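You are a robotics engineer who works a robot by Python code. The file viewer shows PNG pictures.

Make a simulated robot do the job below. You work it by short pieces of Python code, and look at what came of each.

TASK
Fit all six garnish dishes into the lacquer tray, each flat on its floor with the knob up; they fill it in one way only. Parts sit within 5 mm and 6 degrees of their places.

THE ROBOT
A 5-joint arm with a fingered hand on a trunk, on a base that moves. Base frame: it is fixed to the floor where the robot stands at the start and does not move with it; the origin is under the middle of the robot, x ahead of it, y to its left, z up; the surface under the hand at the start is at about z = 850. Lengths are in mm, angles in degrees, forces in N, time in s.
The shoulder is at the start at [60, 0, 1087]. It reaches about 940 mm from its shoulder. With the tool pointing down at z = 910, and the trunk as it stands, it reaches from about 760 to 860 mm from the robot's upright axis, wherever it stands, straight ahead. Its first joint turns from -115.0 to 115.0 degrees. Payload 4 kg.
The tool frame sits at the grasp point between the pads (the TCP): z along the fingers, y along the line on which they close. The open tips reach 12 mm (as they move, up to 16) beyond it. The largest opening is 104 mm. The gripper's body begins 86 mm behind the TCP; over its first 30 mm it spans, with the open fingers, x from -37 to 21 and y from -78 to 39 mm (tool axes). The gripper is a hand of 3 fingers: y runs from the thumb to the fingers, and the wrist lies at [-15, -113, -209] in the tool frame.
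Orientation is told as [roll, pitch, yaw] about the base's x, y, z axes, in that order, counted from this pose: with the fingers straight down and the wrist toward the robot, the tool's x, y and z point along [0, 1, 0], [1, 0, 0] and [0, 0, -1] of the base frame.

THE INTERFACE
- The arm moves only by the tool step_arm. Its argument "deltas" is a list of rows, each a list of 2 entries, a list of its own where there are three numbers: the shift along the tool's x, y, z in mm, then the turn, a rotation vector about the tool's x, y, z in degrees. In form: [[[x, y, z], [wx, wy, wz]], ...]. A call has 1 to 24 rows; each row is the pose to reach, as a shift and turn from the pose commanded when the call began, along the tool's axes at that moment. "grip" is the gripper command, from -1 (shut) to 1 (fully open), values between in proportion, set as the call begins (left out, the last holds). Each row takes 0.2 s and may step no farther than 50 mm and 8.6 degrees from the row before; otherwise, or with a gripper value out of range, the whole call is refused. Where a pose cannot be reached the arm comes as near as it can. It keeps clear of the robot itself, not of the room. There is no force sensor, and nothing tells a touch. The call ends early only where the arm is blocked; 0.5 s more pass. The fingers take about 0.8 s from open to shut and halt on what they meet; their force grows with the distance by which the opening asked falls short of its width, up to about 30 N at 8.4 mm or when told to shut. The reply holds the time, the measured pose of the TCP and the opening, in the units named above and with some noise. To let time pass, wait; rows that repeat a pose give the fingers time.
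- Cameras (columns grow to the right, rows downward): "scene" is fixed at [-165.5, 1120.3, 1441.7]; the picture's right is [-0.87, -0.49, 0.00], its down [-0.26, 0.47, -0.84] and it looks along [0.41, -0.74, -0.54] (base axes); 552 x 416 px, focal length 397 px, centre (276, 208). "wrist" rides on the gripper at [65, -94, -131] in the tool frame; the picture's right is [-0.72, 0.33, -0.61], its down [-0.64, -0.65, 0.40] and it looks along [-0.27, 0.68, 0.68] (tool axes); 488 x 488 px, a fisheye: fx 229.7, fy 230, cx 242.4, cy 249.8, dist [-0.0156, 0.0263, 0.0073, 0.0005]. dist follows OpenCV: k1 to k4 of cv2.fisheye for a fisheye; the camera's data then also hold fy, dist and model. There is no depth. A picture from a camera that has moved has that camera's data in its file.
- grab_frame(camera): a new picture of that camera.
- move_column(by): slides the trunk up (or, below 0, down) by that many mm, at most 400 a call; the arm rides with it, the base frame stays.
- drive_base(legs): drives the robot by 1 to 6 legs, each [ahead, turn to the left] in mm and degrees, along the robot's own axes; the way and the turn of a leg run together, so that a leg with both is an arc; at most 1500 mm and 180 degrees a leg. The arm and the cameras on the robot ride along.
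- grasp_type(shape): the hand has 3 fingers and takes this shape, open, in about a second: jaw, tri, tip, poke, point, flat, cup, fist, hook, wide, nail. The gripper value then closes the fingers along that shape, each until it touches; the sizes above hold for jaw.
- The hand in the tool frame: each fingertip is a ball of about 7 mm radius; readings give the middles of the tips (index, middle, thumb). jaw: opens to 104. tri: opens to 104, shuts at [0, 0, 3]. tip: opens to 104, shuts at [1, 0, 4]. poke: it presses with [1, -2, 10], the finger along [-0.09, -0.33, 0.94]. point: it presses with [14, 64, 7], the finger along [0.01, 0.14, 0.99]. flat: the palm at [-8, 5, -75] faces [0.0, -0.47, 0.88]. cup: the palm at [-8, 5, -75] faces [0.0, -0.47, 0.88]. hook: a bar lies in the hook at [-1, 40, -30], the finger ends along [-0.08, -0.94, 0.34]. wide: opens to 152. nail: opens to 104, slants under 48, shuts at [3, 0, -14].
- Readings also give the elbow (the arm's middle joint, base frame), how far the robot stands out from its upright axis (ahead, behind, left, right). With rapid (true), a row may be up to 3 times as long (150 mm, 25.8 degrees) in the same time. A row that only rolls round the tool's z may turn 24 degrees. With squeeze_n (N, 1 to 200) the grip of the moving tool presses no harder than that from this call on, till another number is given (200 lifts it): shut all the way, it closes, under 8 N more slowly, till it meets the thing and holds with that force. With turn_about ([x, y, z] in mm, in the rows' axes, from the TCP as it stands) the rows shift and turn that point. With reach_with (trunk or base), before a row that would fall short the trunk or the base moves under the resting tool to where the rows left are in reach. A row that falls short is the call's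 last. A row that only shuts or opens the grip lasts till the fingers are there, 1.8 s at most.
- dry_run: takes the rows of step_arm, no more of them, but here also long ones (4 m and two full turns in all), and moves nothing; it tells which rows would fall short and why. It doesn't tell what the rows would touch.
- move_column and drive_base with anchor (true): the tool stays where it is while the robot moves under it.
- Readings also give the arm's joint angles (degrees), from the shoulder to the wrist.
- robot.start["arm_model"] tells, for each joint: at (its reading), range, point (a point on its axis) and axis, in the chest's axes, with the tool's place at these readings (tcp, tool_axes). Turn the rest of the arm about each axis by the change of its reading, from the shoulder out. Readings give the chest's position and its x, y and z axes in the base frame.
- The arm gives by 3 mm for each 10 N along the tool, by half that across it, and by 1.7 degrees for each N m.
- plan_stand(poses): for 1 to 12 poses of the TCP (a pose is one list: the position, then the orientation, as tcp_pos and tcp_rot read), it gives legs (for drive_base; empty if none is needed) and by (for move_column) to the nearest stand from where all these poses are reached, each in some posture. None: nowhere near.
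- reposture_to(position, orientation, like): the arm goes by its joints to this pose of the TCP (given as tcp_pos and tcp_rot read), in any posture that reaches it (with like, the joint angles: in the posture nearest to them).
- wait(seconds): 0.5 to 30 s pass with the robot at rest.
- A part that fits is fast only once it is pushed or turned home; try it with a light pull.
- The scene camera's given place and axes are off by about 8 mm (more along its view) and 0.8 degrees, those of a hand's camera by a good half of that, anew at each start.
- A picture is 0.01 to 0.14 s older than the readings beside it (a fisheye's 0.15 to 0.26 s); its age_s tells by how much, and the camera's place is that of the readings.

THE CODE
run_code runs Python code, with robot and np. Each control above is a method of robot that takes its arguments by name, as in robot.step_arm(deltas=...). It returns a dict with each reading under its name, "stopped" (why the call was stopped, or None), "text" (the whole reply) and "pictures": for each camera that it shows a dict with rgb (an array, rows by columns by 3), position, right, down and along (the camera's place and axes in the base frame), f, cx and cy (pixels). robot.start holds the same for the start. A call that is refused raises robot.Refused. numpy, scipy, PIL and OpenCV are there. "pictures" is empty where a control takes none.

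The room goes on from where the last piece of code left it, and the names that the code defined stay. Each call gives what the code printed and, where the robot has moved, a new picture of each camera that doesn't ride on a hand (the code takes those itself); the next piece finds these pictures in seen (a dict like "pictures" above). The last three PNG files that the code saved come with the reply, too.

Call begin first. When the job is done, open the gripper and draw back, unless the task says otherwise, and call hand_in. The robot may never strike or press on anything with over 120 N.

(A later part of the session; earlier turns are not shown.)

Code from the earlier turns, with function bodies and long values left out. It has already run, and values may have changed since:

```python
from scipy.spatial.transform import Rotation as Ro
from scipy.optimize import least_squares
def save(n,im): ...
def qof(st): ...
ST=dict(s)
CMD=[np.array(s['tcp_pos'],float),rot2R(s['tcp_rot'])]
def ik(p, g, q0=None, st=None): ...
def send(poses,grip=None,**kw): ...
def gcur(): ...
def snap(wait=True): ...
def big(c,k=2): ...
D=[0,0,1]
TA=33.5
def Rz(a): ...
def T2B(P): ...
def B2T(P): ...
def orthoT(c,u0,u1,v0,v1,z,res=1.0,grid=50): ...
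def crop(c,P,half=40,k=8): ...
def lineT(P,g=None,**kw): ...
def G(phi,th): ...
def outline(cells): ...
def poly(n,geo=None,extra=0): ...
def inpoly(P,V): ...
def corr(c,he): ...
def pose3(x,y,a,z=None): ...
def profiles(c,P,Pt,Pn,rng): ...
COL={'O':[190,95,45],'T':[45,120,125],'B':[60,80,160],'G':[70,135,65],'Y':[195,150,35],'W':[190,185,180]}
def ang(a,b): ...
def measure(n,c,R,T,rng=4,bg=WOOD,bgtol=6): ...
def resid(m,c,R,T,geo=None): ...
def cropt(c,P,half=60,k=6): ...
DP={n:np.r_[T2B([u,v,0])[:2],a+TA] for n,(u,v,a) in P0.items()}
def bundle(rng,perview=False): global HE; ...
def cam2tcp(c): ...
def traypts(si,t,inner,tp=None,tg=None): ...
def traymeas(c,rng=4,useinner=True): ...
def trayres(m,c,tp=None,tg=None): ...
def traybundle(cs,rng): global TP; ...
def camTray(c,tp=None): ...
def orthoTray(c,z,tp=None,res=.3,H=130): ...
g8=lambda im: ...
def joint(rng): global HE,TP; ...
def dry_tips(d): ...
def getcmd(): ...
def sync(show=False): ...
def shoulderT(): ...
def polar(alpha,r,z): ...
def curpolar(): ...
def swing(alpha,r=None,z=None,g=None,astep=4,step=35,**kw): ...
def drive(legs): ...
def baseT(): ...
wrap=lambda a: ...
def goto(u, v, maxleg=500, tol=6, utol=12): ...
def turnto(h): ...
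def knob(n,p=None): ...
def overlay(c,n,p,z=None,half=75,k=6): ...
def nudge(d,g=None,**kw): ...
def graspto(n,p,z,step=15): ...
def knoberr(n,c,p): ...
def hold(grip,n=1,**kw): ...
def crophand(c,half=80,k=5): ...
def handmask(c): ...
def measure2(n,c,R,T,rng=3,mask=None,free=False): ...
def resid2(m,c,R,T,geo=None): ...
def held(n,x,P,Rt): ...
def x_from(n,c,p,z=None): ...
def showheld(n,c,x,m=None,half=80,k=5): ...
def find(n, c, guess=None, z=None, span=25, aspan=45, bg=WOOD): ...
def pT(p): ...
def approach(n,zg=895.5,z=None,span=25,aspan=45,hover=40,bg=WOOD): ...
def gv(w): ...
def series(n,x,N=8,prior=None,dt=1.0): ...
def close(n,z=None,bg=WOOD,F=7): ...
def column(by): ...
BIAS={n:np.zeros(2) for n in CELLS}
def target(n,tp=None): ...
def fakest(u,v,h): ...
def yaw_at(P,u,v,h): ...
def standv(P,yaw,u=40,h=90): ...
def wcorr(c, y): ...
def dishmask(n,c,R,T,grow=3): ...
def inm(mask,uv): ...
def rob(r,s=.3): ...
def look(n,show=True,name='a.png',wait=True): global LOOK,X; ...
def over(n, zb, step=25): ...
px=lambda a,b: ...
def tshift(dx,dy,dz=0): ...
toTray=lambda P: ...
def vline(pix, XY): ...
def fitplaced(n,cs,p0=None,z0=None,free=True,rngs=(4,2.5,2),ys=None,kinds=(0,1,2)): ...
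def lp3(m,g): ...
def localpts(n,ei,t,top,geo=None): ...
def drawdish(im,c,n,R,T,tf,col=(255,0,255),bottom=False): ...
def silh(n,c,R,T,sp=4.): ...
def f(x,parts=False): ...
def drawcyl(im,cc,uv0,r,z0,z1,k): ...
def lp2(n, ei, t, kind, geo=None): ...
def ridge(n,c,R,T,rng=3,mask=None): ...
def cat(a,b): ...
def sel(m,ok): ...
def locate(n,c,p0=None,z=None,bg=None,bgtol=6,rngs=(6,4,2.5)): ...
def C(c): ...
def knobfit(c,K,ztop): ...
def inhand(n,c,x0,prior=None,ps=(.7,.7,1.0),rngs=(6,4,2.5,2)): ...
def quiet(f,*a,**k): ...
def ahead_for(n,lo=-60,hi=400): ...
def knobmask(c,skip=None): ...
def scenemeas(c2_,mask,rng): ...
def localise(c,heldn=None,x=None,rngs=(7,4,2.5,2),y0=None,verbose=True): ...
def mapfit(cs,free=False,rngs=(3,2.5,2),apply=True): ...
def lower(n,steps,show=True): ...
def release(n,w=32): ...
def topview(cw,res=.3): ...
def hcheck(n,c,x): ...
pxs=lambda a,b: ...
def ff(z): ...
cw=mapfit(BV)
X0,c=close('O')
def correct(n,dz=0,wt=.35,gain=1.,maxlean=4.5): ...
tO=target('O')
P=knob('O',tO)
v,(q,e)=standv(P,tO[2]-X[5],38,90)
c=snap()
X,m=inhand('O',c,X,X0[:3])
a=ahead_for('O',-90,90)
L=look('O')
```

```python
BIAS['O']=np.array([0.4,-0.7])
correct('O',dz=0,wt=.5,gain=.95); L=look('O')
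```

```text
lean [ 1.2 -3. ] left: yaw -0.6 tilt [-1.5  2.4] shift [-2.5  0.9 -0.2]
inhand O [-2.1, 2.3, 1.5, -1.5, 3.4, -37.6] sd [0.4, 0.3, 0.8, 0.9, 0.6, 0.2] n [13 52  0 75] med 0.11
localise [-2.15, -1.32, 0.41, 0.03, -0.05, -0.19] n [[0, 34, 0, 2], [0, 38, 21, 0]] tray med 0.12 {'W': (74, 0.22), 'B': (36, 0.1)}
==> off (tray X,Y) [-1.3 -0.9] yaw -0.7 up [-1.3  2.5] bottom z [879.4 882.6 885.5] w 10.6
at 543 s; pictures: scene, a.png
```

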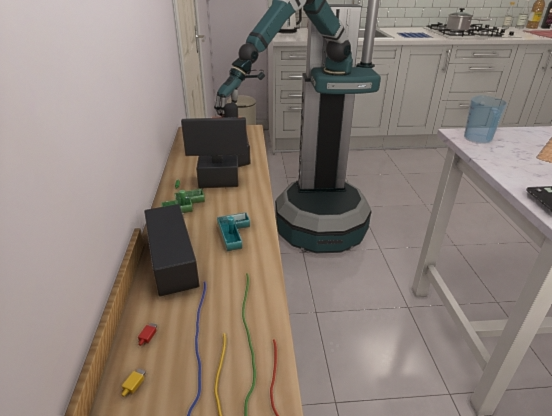

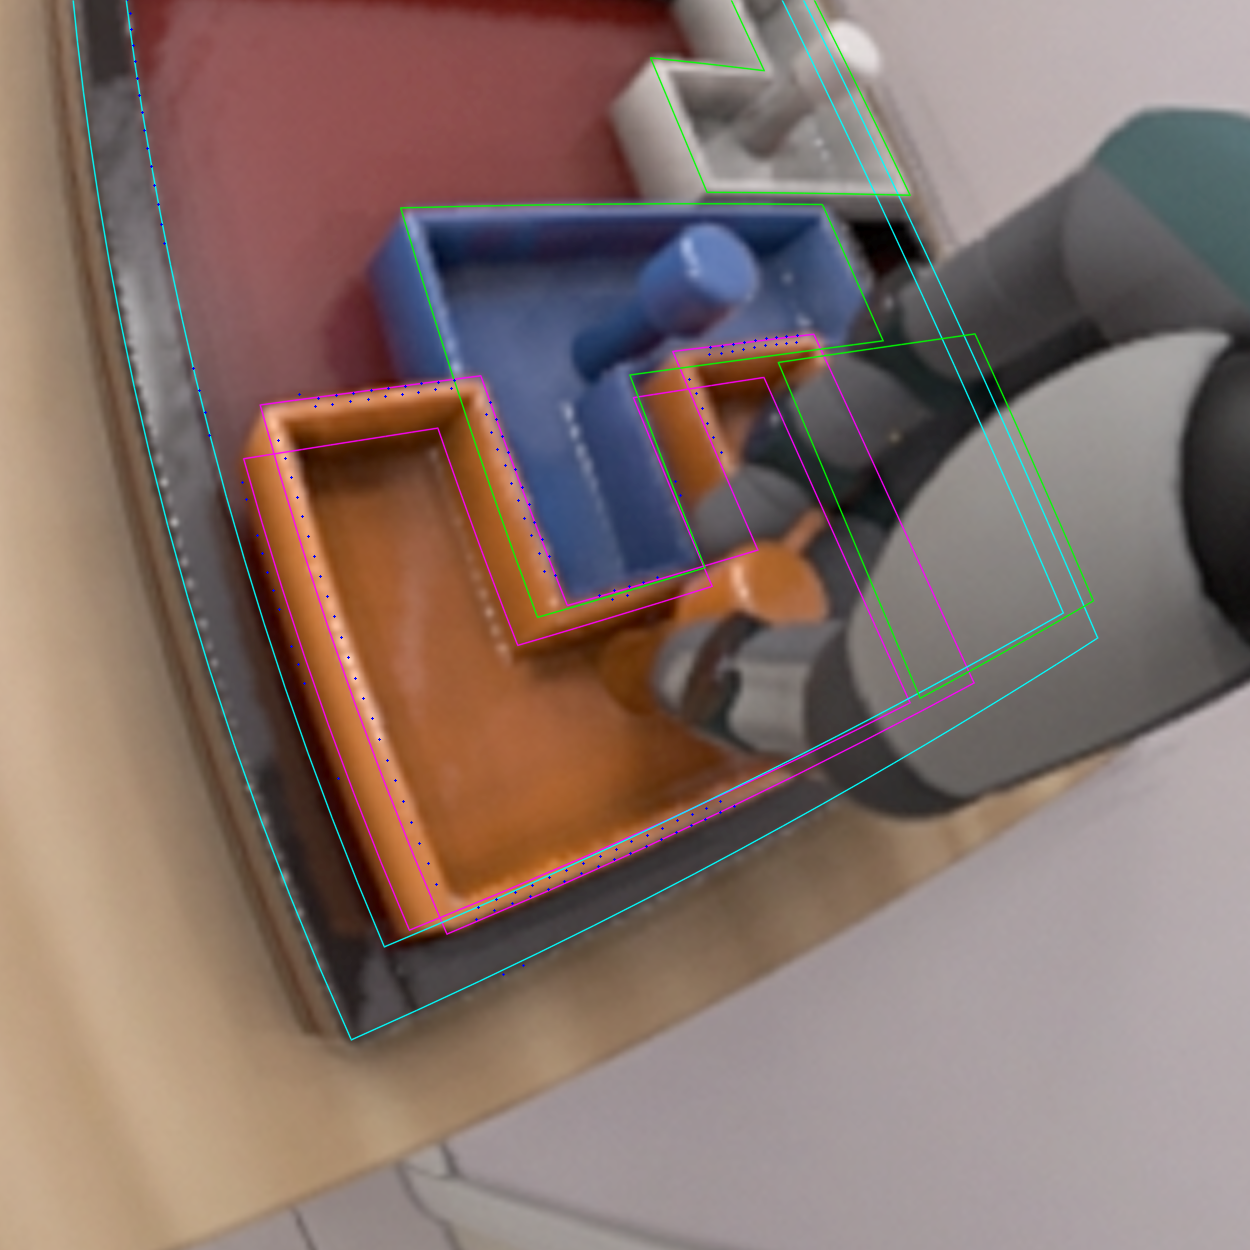

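```python
tshift(1.1,1.1); L=look('O',show=False)
if np.abs(L['e'][:2]).max()>.7: tshift(-L['e'][0]*.8,-L['e'][1]*.8); L=look('O',show=False)
print(lower('O',(-6,-5)))
```

```text
inhand O [-2.2, 2.0, 1.4, -2.0, 2.9, -37.5] sd [0.4, 0.3, 0.8, 0.9, 0.6, 0.2] n [25 51  0 76] med 0.11
localise [-1.12, -1.42, -0.14, 0.04, -0.06, -0.28] n [[0, 34, 0, 7], [0, 38, 22, 0]] tray med 0.1 {'W': (74, 0.26), 'B': (37, 0.06)}
==> off (tray X,Y) [0.1 0.2] yaw -0.8 up [-2.   2.6] bottom z [877.8 881.8 885.5] w 10.6
inhand O [-2.3, 2.0, 1.6, -1.8, 2.8, -37.4] sd [0.4, 0.3, 0.8, 0.9, 0.6, 0.2] n [ 4 52  0 70] med 0.08
localise [-0.31, -2.17, 0.86, 0.08, -0.11, -0.17] n [[0, 32, 0, 2], [0, 38, 24, 0]] tray med 0.09 {'W': (74, 0.21), 'B': (35, 0.14)}
==> off (tray X,Y) [0.2 0.1] yaw -0.6 up [-2.   2.3] bottom z [871.8 875.7 879.3] w 10.6
   went -6.1 of -6
inhand O [-2.2, 2.0, 1.3, -1.1, 3.3, -37.2] sd [0.4, 0.3, 0.7, 0.9, 0.5, 0.2] n [ 1 53  0 76] med 0.09
localise [-1.05, -1.69, -1.63, 0.0, -0.05, -0.31] n [[0, 34, 0, 15], [0, 38, 18, 0]] tray med 0.1 {'W': (73, 0.29), 'B': (38, 0.23)}
==> off (tray X,Y) [-0.3  0.6] yaw -0.5 up [-1.1  2.1] bottom z [868.8 871.5 874. ] w 10.6
   went -4.2 of -5
True
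at 547 s; pictures: scene, a.png
```

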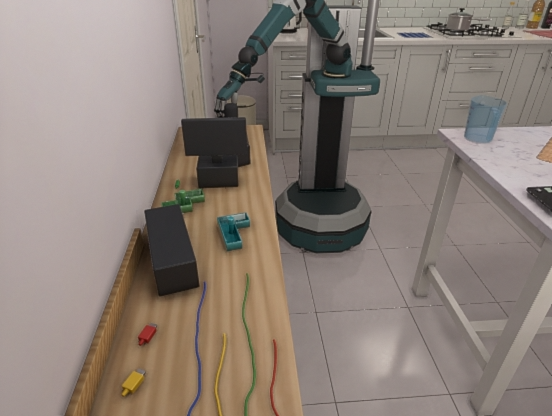

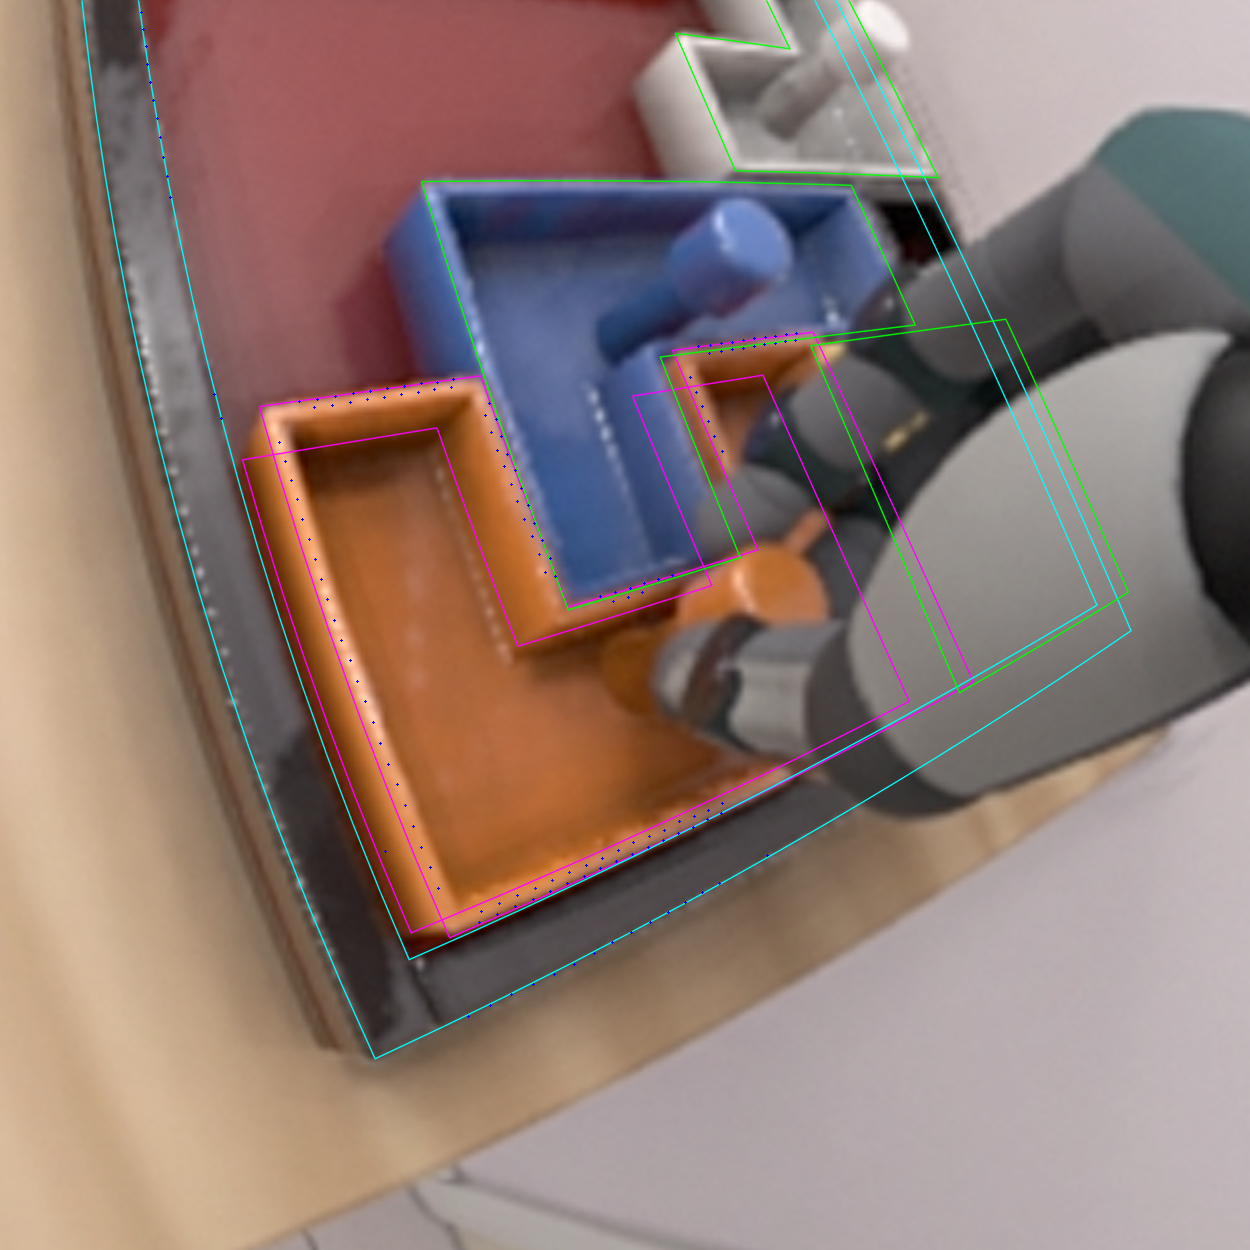

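```python
tshift(0,-1.2); L=look('O',show=False); print(lower('O',(-2.5,-2)))
```

```text
inhand O [-2.1, 2.1, 1.4, -0.7, 3.1, -36.9] sd [0.4, 0.3, 0.7, 0.9, 0.5, 0.2] n [ 2 53  0 77] med 0.08
localise [-1.55, -1.53, -0.54, 0.05, -0.02, -0.28] n [[0, 35, 0, 11], [0, 38, 19, 0]] tray med 0.11 {'W': (73, 0.2), 'B': (40, 0.23)}
==> off (tray X,Y) [-0.6 -0.5] yaw -0.2 up [-1.1  1.6] bottom z [868.5 870.9 873.1] w 10.6
inhand O [-2.2, 2.0, 1.2, 1.1, 3.4, -37.5] sd [0.4, 0.3, 0.7, 0.9, 0.5, 0.2] n [ 8 54  0 74] med 0.08
localise [-2.16, -0.94, -0.58, -0.0, -0.02, -0.18] n [[0, 33, 0, 4], [0, 38, 22, 0]] tray med 0.1 {'W': (71, 0.22), 'B': (39, 0.1)}
==> off (tray X,Y) [-1.4 -0. ] yaw -0.7 up [0.3 0.4] bottom z [868.4 868.9 869.5] w 10.6
   went -2.0 of -2.5
inhand O [-2.2, 2.0, 0.9, 1.8, 3.5, -37.4] sd [0.4, 0.2, 0.7, 0.9, 0.5, 0.2] n [23 54  0 77] med 0.08
localise [-1.2, -1.28, -0.63, 0.01, -0.0, -0.31] n [[0, 34, 0, 14], [0, 38, 17, 0]] tray med 0.12 {'W': (72, 0.25), 'B': (28, 0.19)}
==> off (tray X,Y) [-1.7  0.8] yaw -0.6 up [ 0.7 -0.2] bottom z [867.  867.8 868.7] w 10.6
   went -1.1 of -2
True
at 550 s; pictures: scene, a.png
```

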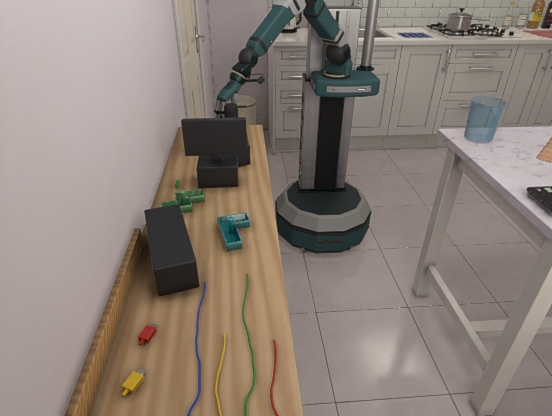

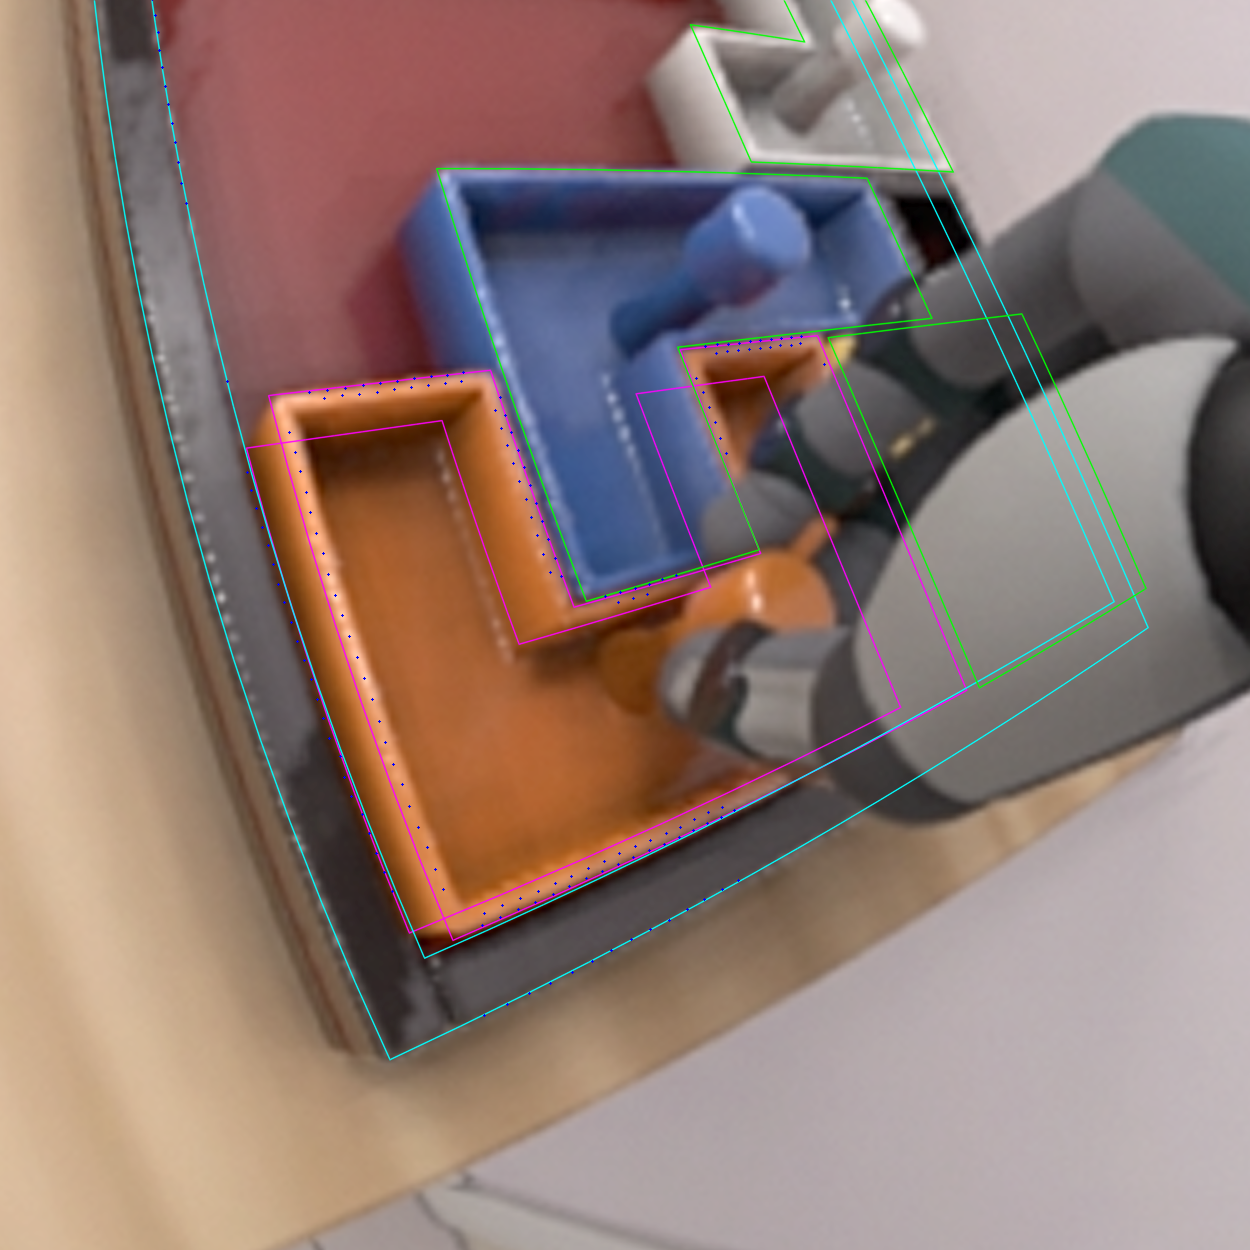

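```python
BIAS['O']=np.array([0.2,-1.3])
tshift(1.6,-1.7,0.8); L=look('O',show=False)
if np.abs(L['e'][:2]).max()>.8: tshift(-L['e'][0],-L['e'][1]); L=look('O',show=False)
if L['T'][2]>868.2: lower('O',(-1.2,),show=False)
OV=[release('O')]; column(1087.5-ST['chest position'][2])
for P,g in (([610,-430,1030],G(0,20)),([620,-450,1020],G(-15,20)),([580,-470,1060],G(-15,15))):
    lineT(P,g); OV.append(snap())
_=mapfit(OV,True); cw=mapfit(OV)
save('a.png',np.hstack([topview(cw[2]),topview(cw[3])]))
```

```text
inhand O [-2.1, 2.1, 1.0, 1.6, 3.4, -37.1] sd [0.4, 0.3, 0.7, 0.9, 0.5, 0.2] n [ 2 53  0 74] med 0.1
localise [-0.71, -1.15, 0.2, 0.03, -0.0, -0.24] n [[0, 33, 0, 3], [0, 38, 24, 0]] tray med 0.09 {'W': (68, 0.26), 'B': (38, 0.08)}
==> off (tray X,Y) [ 0.  -0.2] yaw -0.3 up [0.5 0. ] bottom z [867.5 868.  868.5] w 10.6
Traceback (most recent call last):
  File "code77", line 8, in <module>
    lineT(P,g); OV.append(snap())
    ~~~~~^^^^^
  File "code7", line 2, in lineT
    def lineT(P,g=None,**kw): return line(T2B(P),g,**kw)
                                     ~~~~^^^^^^^^^^^^^^^
  File "code4", line 42, in line
    if e>1.0: raise RuntimeError(f'no ik at {pp} q={q} e={e}')
              ^^^^^^^^^^^^^^^^^^^^^^^^^^^^^^^^^^^^^^^^^^^^^^^^
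RuntimeError: no ik at [ 746.   -21.9 1030. ] q=[52.3 69.  12.3 79.6  1.5] e=17.45437651195417
at 556 s; pictures: scene
```

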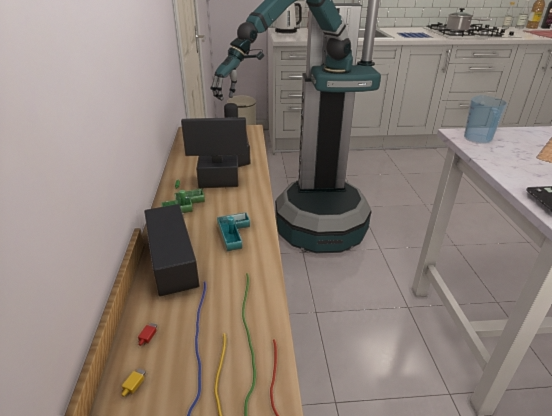

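```python
swing(35,560,1150,D); swing(15,430,1160,D); goto(36,-640)
def survey(poses=(([620,-420,1030],G(0,20)),([610,-480,1010],G(-15,20)),([560,-470,1060],G(-10,10)),([560,-400,1010],G(0,0)))):
    V=[]; lineT([560,-440,1120],D)
    for P,g in poses: lineT(P,g); V.append(snap())
    return V
OV=OV[:1]+survey()
_=mapfit(OV,True); cw=mapfit(OV)
save('a.png',np.hstack([topview(cw[2]),topview(cw[3])]))
```

```text
drove [[301.0, 0.0]] -> [  36.4 -643.8   89.1] None [286.0, 286.0, 326.0, 477.0]
Y off [ 1.7 -1.6] yaw -0.1 dz -2.1 tilt -0.7 0.4 n [25, 56, 92, 90, 23]
W off [1.5 0.8] yaw 0.0 dz -1.5 tilt -0.7 -0.2 n [72, 84, 84, 84, 76]
B off [ 1.1 -0.5] yaw -0.5 dz -1.7 tilt -0.0 0.1 n [101, 94, 80, 94, 99]
O off [ 1.2 -1.2] yaw -0.3 dz -1.2 tilt 0.4 -0.4 n [96, 120, 112, 110, 101]
med 0.13
Y off [ 1.3 -1.4] yaw 0.1  n [24, 56, 92, 92, 23]
W off [1.  0.7] yaw 0.2  n [74, 84, 84, 84, 75]
B off [ 0.9 -0.7] yaw -0.5  n [100, 96, 81, 92, 100]
O off [ 1.1 -1.3] yaw -0.4  n [95, 121, 113, 121, 98]
med 0.16
at 574 s; pictures: scene, a.png
```

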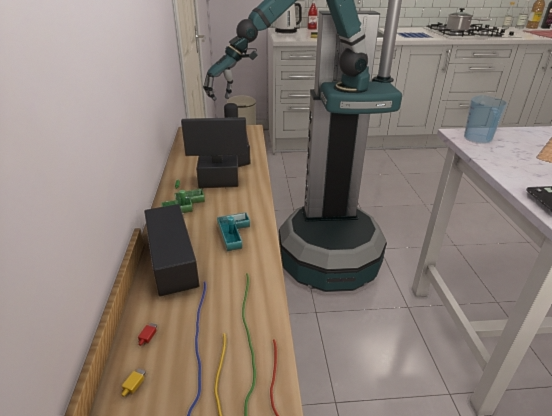

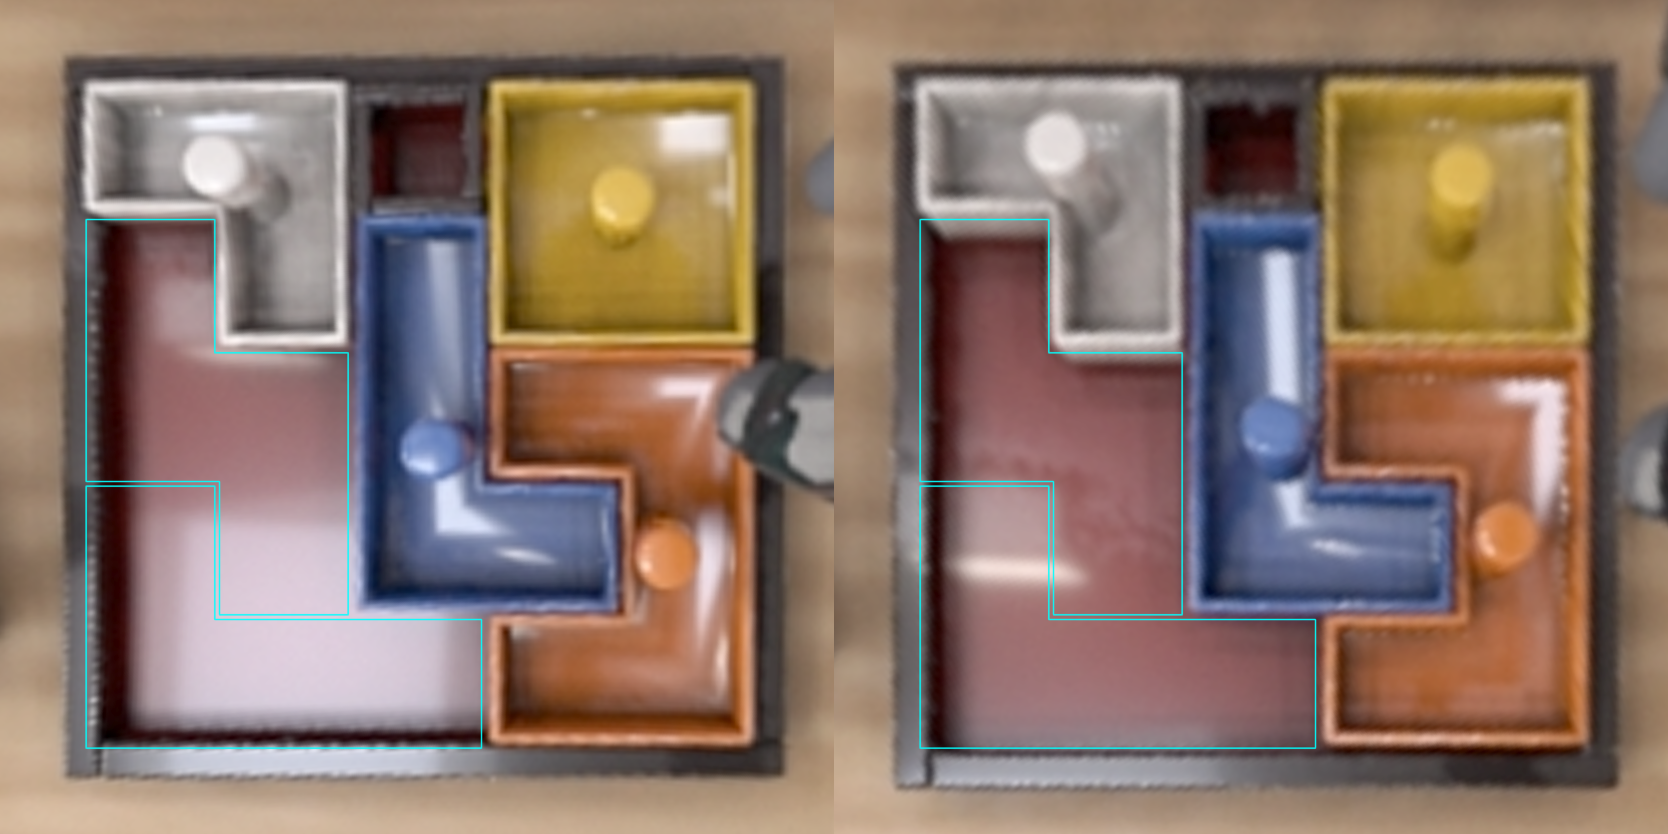

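```python
lineT([520,-450,1150],D); swing(12,430,1160,D,grip=gv(38))
K=knob('G'); K[2]=894; v,(q,e)=standv(K,TA+19,37,90); print(v,q,e)
goto(37,v); lineT([600,90,1130],D); lineT([630,90,1020],D); c=snap(); p,k,e=find('G',c,span=12,aspan=8); print(pT(p),k,e); DP['G']=p
save('a.png',big(c)); save('b.png',orthoT(C(c),560,800,-80,240,850,.4,20))
```

```text
-210.87629079992425 [71.  42.1 89.5 11.4 -0. ] 4.753589316572374e-13
drove [[430.8, 0.0]] -> [  45.5 -219.7   88.7] None [286.0, 286.0, 326.0, 486.0]
drove [[8.6, 0.0]] -> [  44.9 -211.4   88.7] None [286.0, 286.0, 326.0, 486.0]
[652.5  78.2  13.9] 123 0.12546140320073249
at 584 s; pictures: scene, a.png, b.png
```

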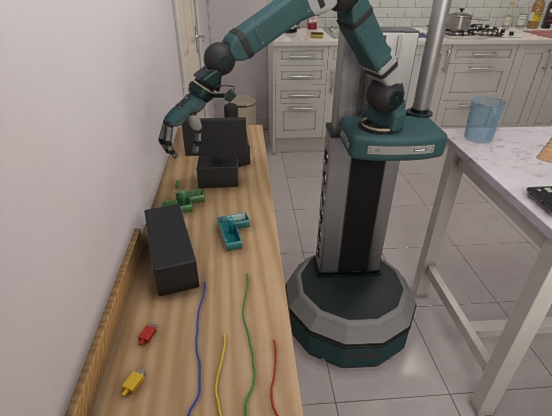

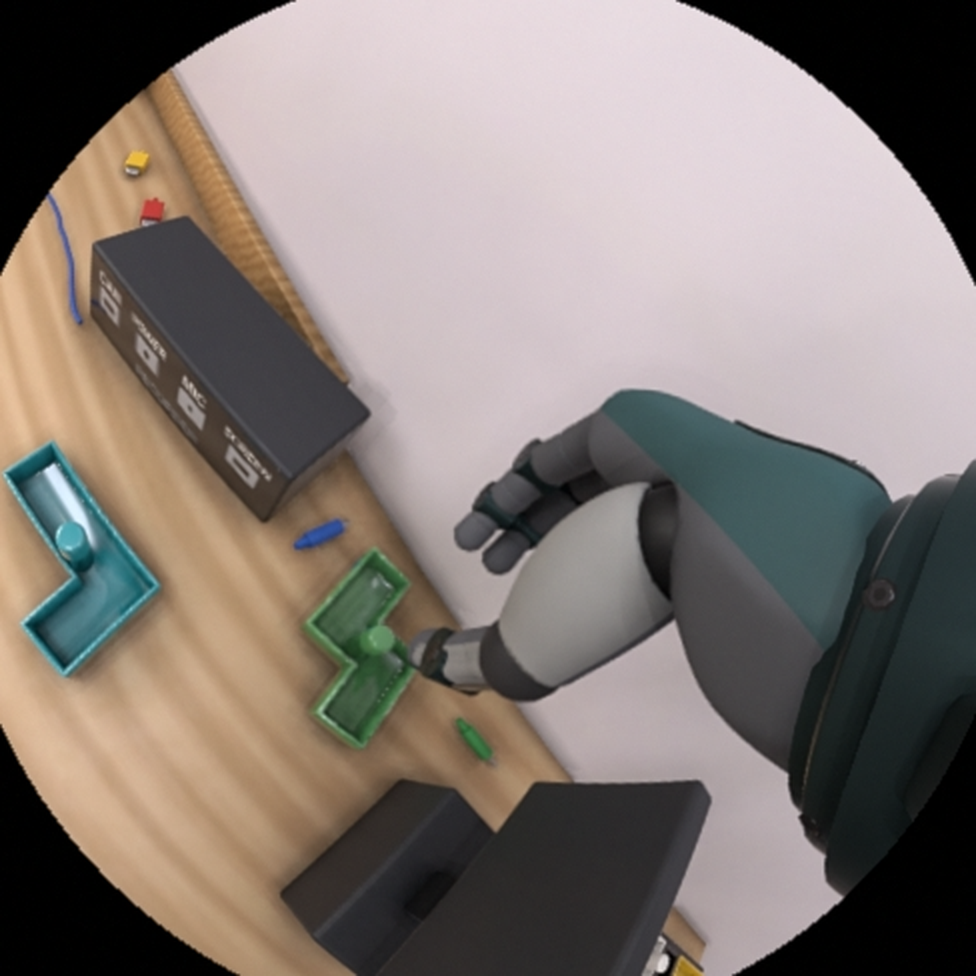

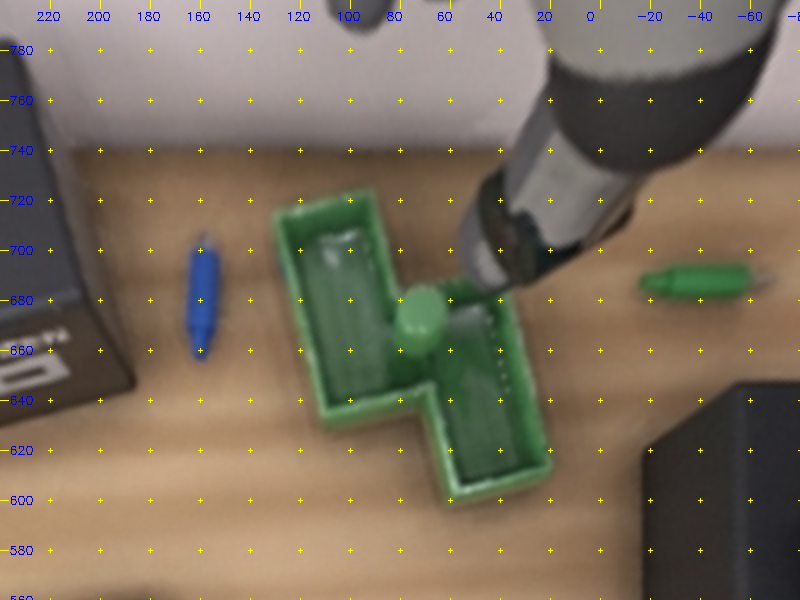

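```python
c=approach('G',zg=893.5,span=8,aspan=6,hover=30); save('a.png',overlay(c,'G',DP['G'],half=90,k=5))
X0,c=close('G'); X,m=inhand('G',c,X0)
nudge([0,0,12],step=4); c=snap(); X,m=inhand('G',c,X,X0[:3]); save('b.png',showheld('G',c,X,m,95,5))
```

```text
found G [652.7  78.3  13.9] 126 0.14
hover [653.5  77.5  14.1] 101 0.31 moved [ 1.1 -0.3  0.3]
down [655.3  77.9  14.1] 74 0.27 knob err [-1.2  0.6 -0. ] dz -2.3
  knob err [-0.1  0.1 -0. ] 893.8118411067652
closed 9.8 [[6.4, 10.1, 3.9], [-10.5, 11.6, 4.3], [-0.1, -15.0, 3.4]]
shift on closing [-0.2 -0.8 -0. ]
x0 [-2.5  0.2  3.   0.   0.  -5.4] tcp z 893.9517294742444
inhand G [-1.9, 0.1, 2.7, -1.5, -0.4, -5.7] sd [0.3, 0.3, 0.6, 1.0, 0.7, 0.3] n [15 10  0 65] med 0.19
inhand G [-2.1, 0.3, 3.0, -1.5, -0.0, -6.8] sd [0.3, 0.3, 0.6, 1.0, 0.8, 0.3] n [10  9  0 64] med 0.2
at 593 s; pictures: scene, a.png, b.png
```

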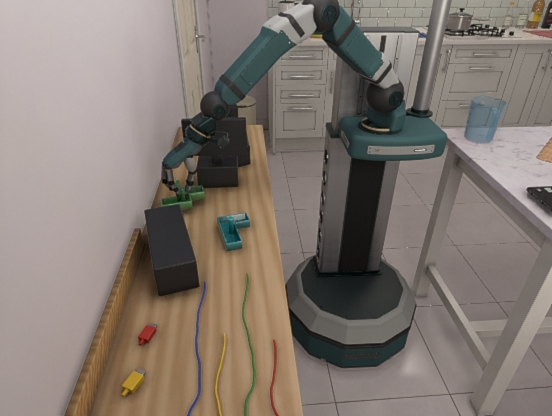

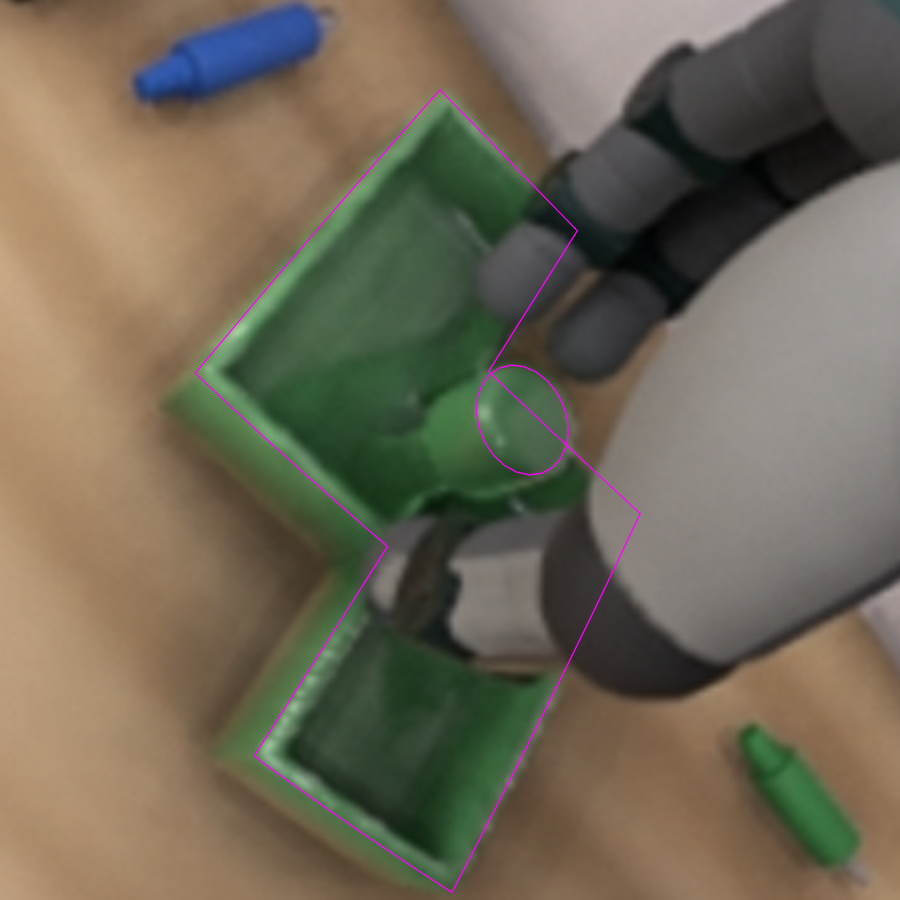

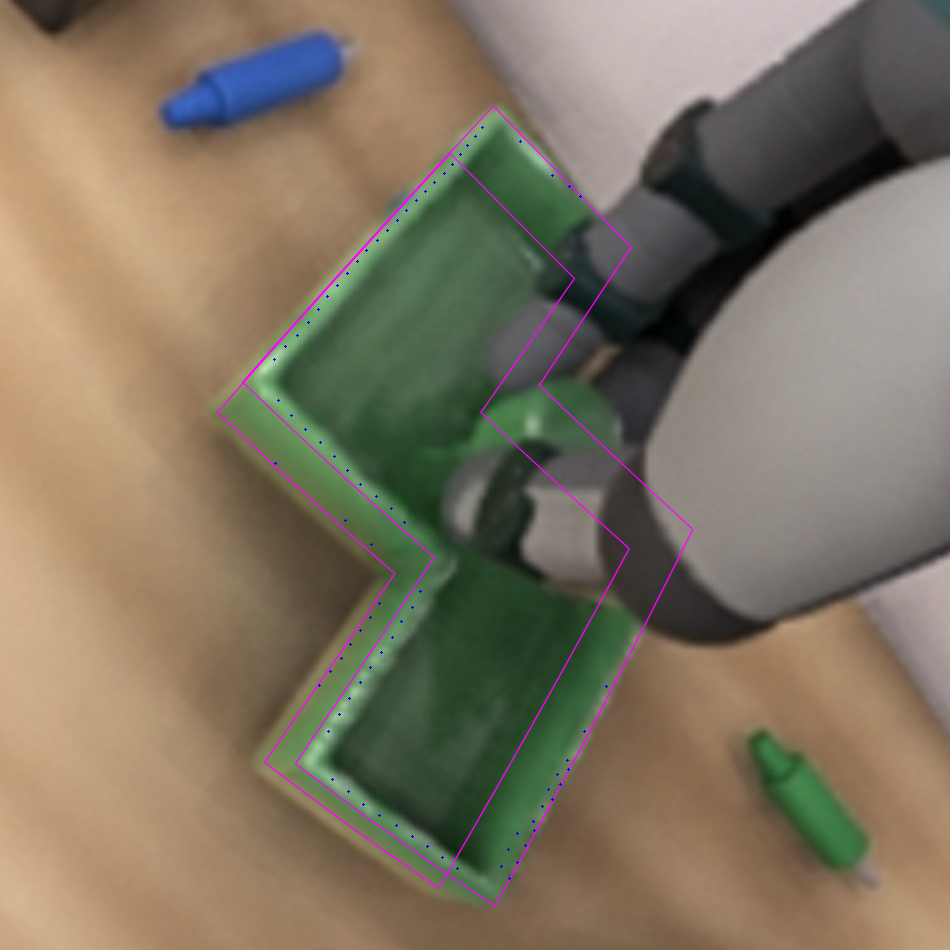

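```python
def inhand(n,c,x0,prior=None,ps=(.7,.7,1.0),rngs=(6,4,2.5,2)):
    cc=C(c); P,Rt=cam2tcp(c); mask=handmask(c); x=np.array(x0,float); prior=x[:3].copy() if prior is None else np.array(prior,float)
    for rng in rngs:
        m2=measure2(n,cc,*held(n,x,P,Rt),rng,mask); m=cat(ridge(n,cc,*held(n,x,P,Rt),rng,mask),sel(m2,m2['kind']==1)); wt=np.choose(m['kind'],[0,.6,0,1.])
        f=lambda x:np.r_[wt*rob(resid2(m,cc,*held(n,x,P,Rt))),(x[:3]-prior)/ps*1.,x[3:5]/3*1.]
        o=least_squares(f,x); x=o.x
    print('inhand',n,np.round(x,1).tolist(),'n',np.bincount(m['kind'],minlength=4),'med',round(float(np.median(np.abs(o.fun[:-5]))),2))
    return x,m
nudge([0,0,70],step=18); c=snap(); save('b.png',big(c)); lineT([610,100,1060],D,step=22); lineT([580,95,1160],D,step=25); swing(18,430,1160,D,step=25)
c=snap(); X,m=inhand('G',c,X,X0[:3])
BIAS['G']=np.array([-2.5,3.]); tG=target('G'); P=knob('G',tG); P[2]=915; v,(q,e)=standv(P,tG[2]-X[5],40,90); print(v,q,e)
goto(40,v); c=snap(); X,m=inhand('G',c,X,X0[:3]); a=ahead_for('G',-90,90)
if abs(a)>7: drive([[a,0]])
t=target('G'); K=B2T(knob('G',t)); lineT([K[0],K[1]-15,1150],D,step=22); q,R,e=ik(T2B([K[0],K[1],905]),D); print('cam',B2T(R@[65,-94,-131])+[K[0],K[1],905])
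lineT([K[0],K[1]-10,1010],D,step=22); over('G',912,15); L=look('G')
```

```text
inhand G [-2.2, 0.3, 2.3, -1.2, 1.8, -5.9] n [ 0  2  0 62] med 0.18
-480.67282405154225 [ 81.3  25.1 115.8   2.1  -0. ] 1.8837594715691189e-13
drove [[-269.3, 0.0]] -> [  38.1 -477.6   88.4] None [286.0, 286.0, 326.0, 463.0]
inhand G [-2.2, 0.3, 2.6, -0.9, 1.7, -5.8] n [ 0  2  0 58] med 0.15
ahead -1.344277008912213 -> [  38.2 -480.1]
cam [ 473.  -273.1 1036. ]
inhand G [-2.0, 0.1, 2.2, -1.3, 2.4, -5.9] n [ 0  2  0 62] med 0.19
localise [1.23, -0.49, -0.65, -0.0, 0.02, -0.28] n [[0, 0, 49, 0], [0, 15, 31, 0]] tray med 0.24 {'Y': (31, 0.38), 'B': (22, 0.67), 'O': (63, 0.16)}
==> off (tray X,Y) [-2.4 -0.8] yaw -0.3 up [2.4 1.7] bottom z [908.  911.7 915.4] w 10.9
at 609 s; pictures: scene, b.png, a.png
```

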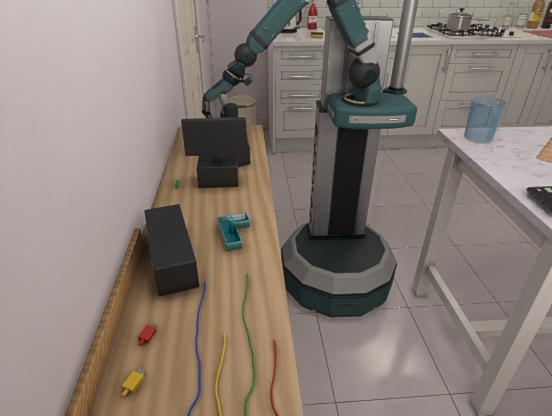

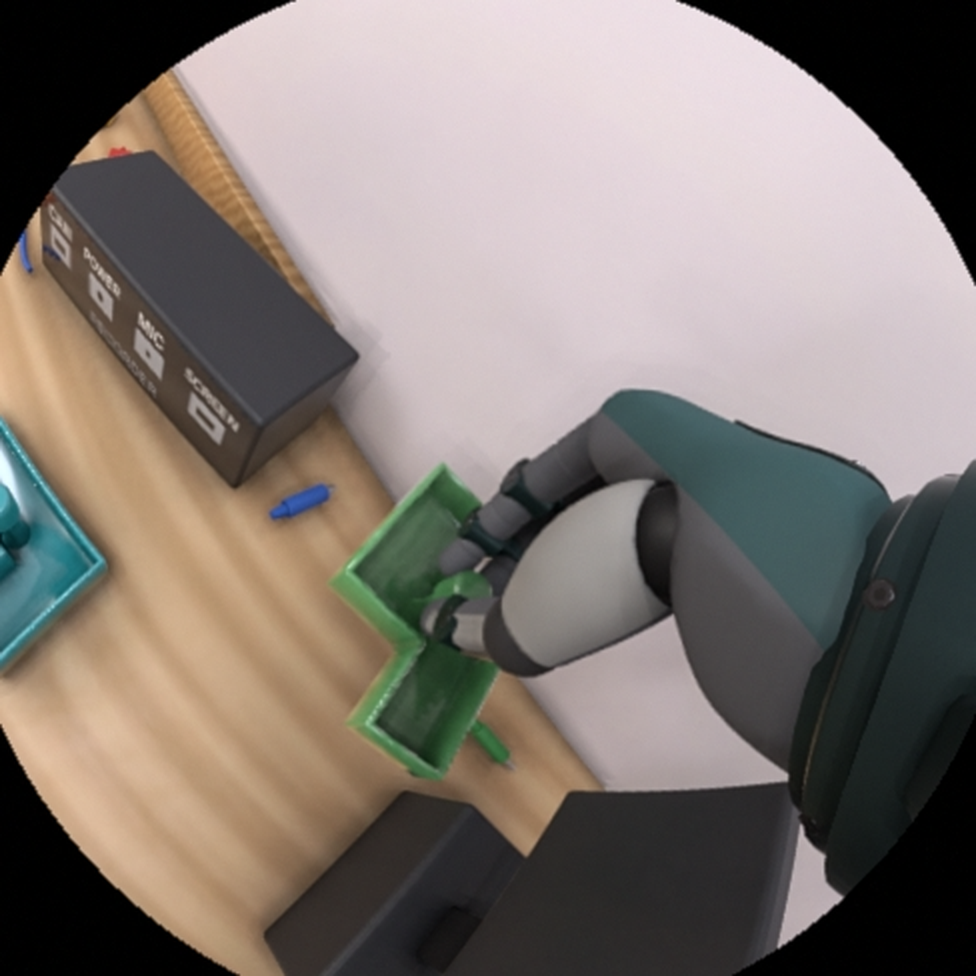

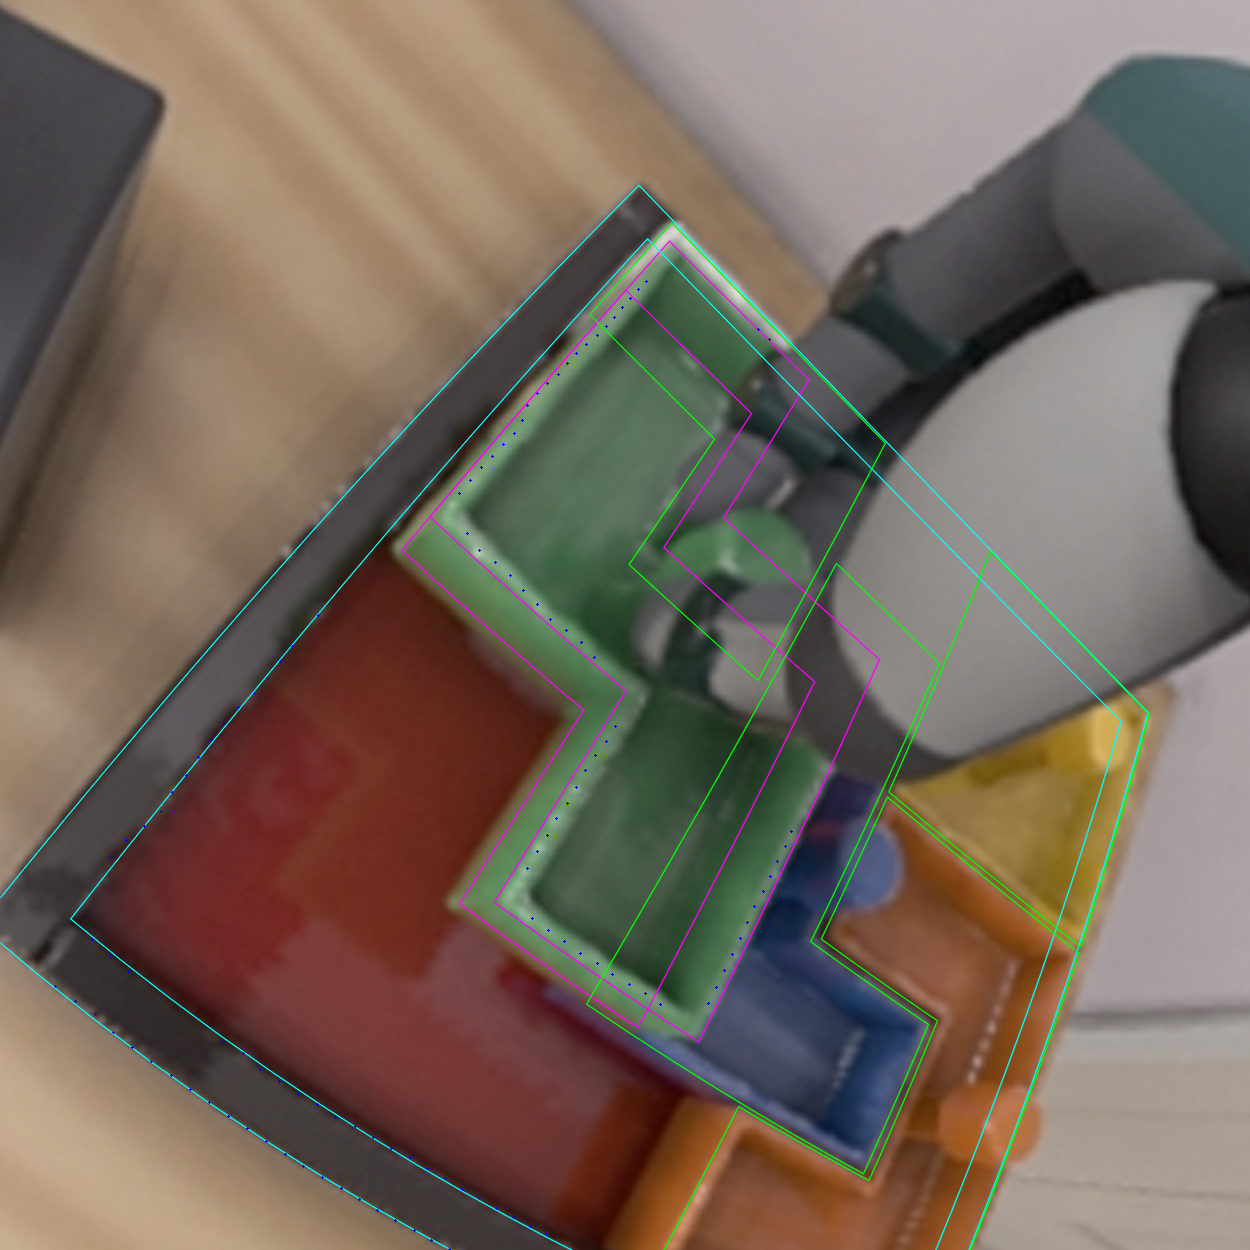

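```python
correct('G',dz=896-L['T'][2],wt=.45,gain=.9); L=look('G',show=False)
if np.abs(L['e'][:2]).max()>1.2 or abs(L['yaw'])>1.2: correct('G',dz=895-L['T'][2],wt=.45,gain=.8); L=look('G',show=False)
print(lower('G',(-7,-(L['T'][2]-7-883))))
```

```text
lean [-0.  -2.5] left: yaw -0.2 tilt [-0.   1.5] shift [  0.1   0.8 -15.6]
inhand G [-1.9, -0.1, 1.9, -1.0, 1.8, -5.4] n [ 0  3  0 62] med 0.15
localise [-0.68, 0.18, -0.64, -0.03, 0.02, -0.19] n [[0, 0, 49, 0], [0, 16, 17, 0]] tray med 0.17 {'Y': (24, 0.31), 'W': (9, 0.12), 'B': (36, 0.47), 'O': (65, 0.31)}
==> off (tray X,Y) [0.8 0.3] yaw 0.2 up [-0.8  0.9] bottom z [894.2 895.1 895.9] w 10.9
inhand G [-1.8, -0.2, 2.0, -1.1, 1.1, -6.3] n [ 0  2  0 68] med 0.16
localise [-1.44, 0.32, -0.23, -0.06, 0.02, -0.27] n [[0, 0, 49, 0], [0, 15, 14, 0]] tray med 0.21 {'Y': (24, 0.3), 'W': (11, 0.31), 'B': (37, 0.36), 'O': (70, 0.36)}
==> off (tray X,Y) [1.5 0.5] yaw -0.6 up [-1.5  1. ] bottom z [885.9 887.5 889.1] w 10.4
   went -7.6 of -7
inhand G [-1.8, -0.1, 2.0, -1.1, 1.2, -6.3] n [ 0  2  0 69] med 0.13
localise [-0.83, 0.02, -0.07, -0.06, 0.01, -0.24] n [[0, 0, 49, 0], [0, 16, 21, 0]] tray med 0.21 {'Y': (21, 0.22), 'W': (13, 0.18), 'B': (37, 0.4), 'O': (74, 0.45)}
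==> off (tray X,Y) [1.5 0.6] yaw -0.7 up [-1.5  1. ] bottom z [881.6 883.1 884.7] w 10.4
   went -4.4 of -5.060623635265074
True
at 613 s; pictures: scene, a.png
```

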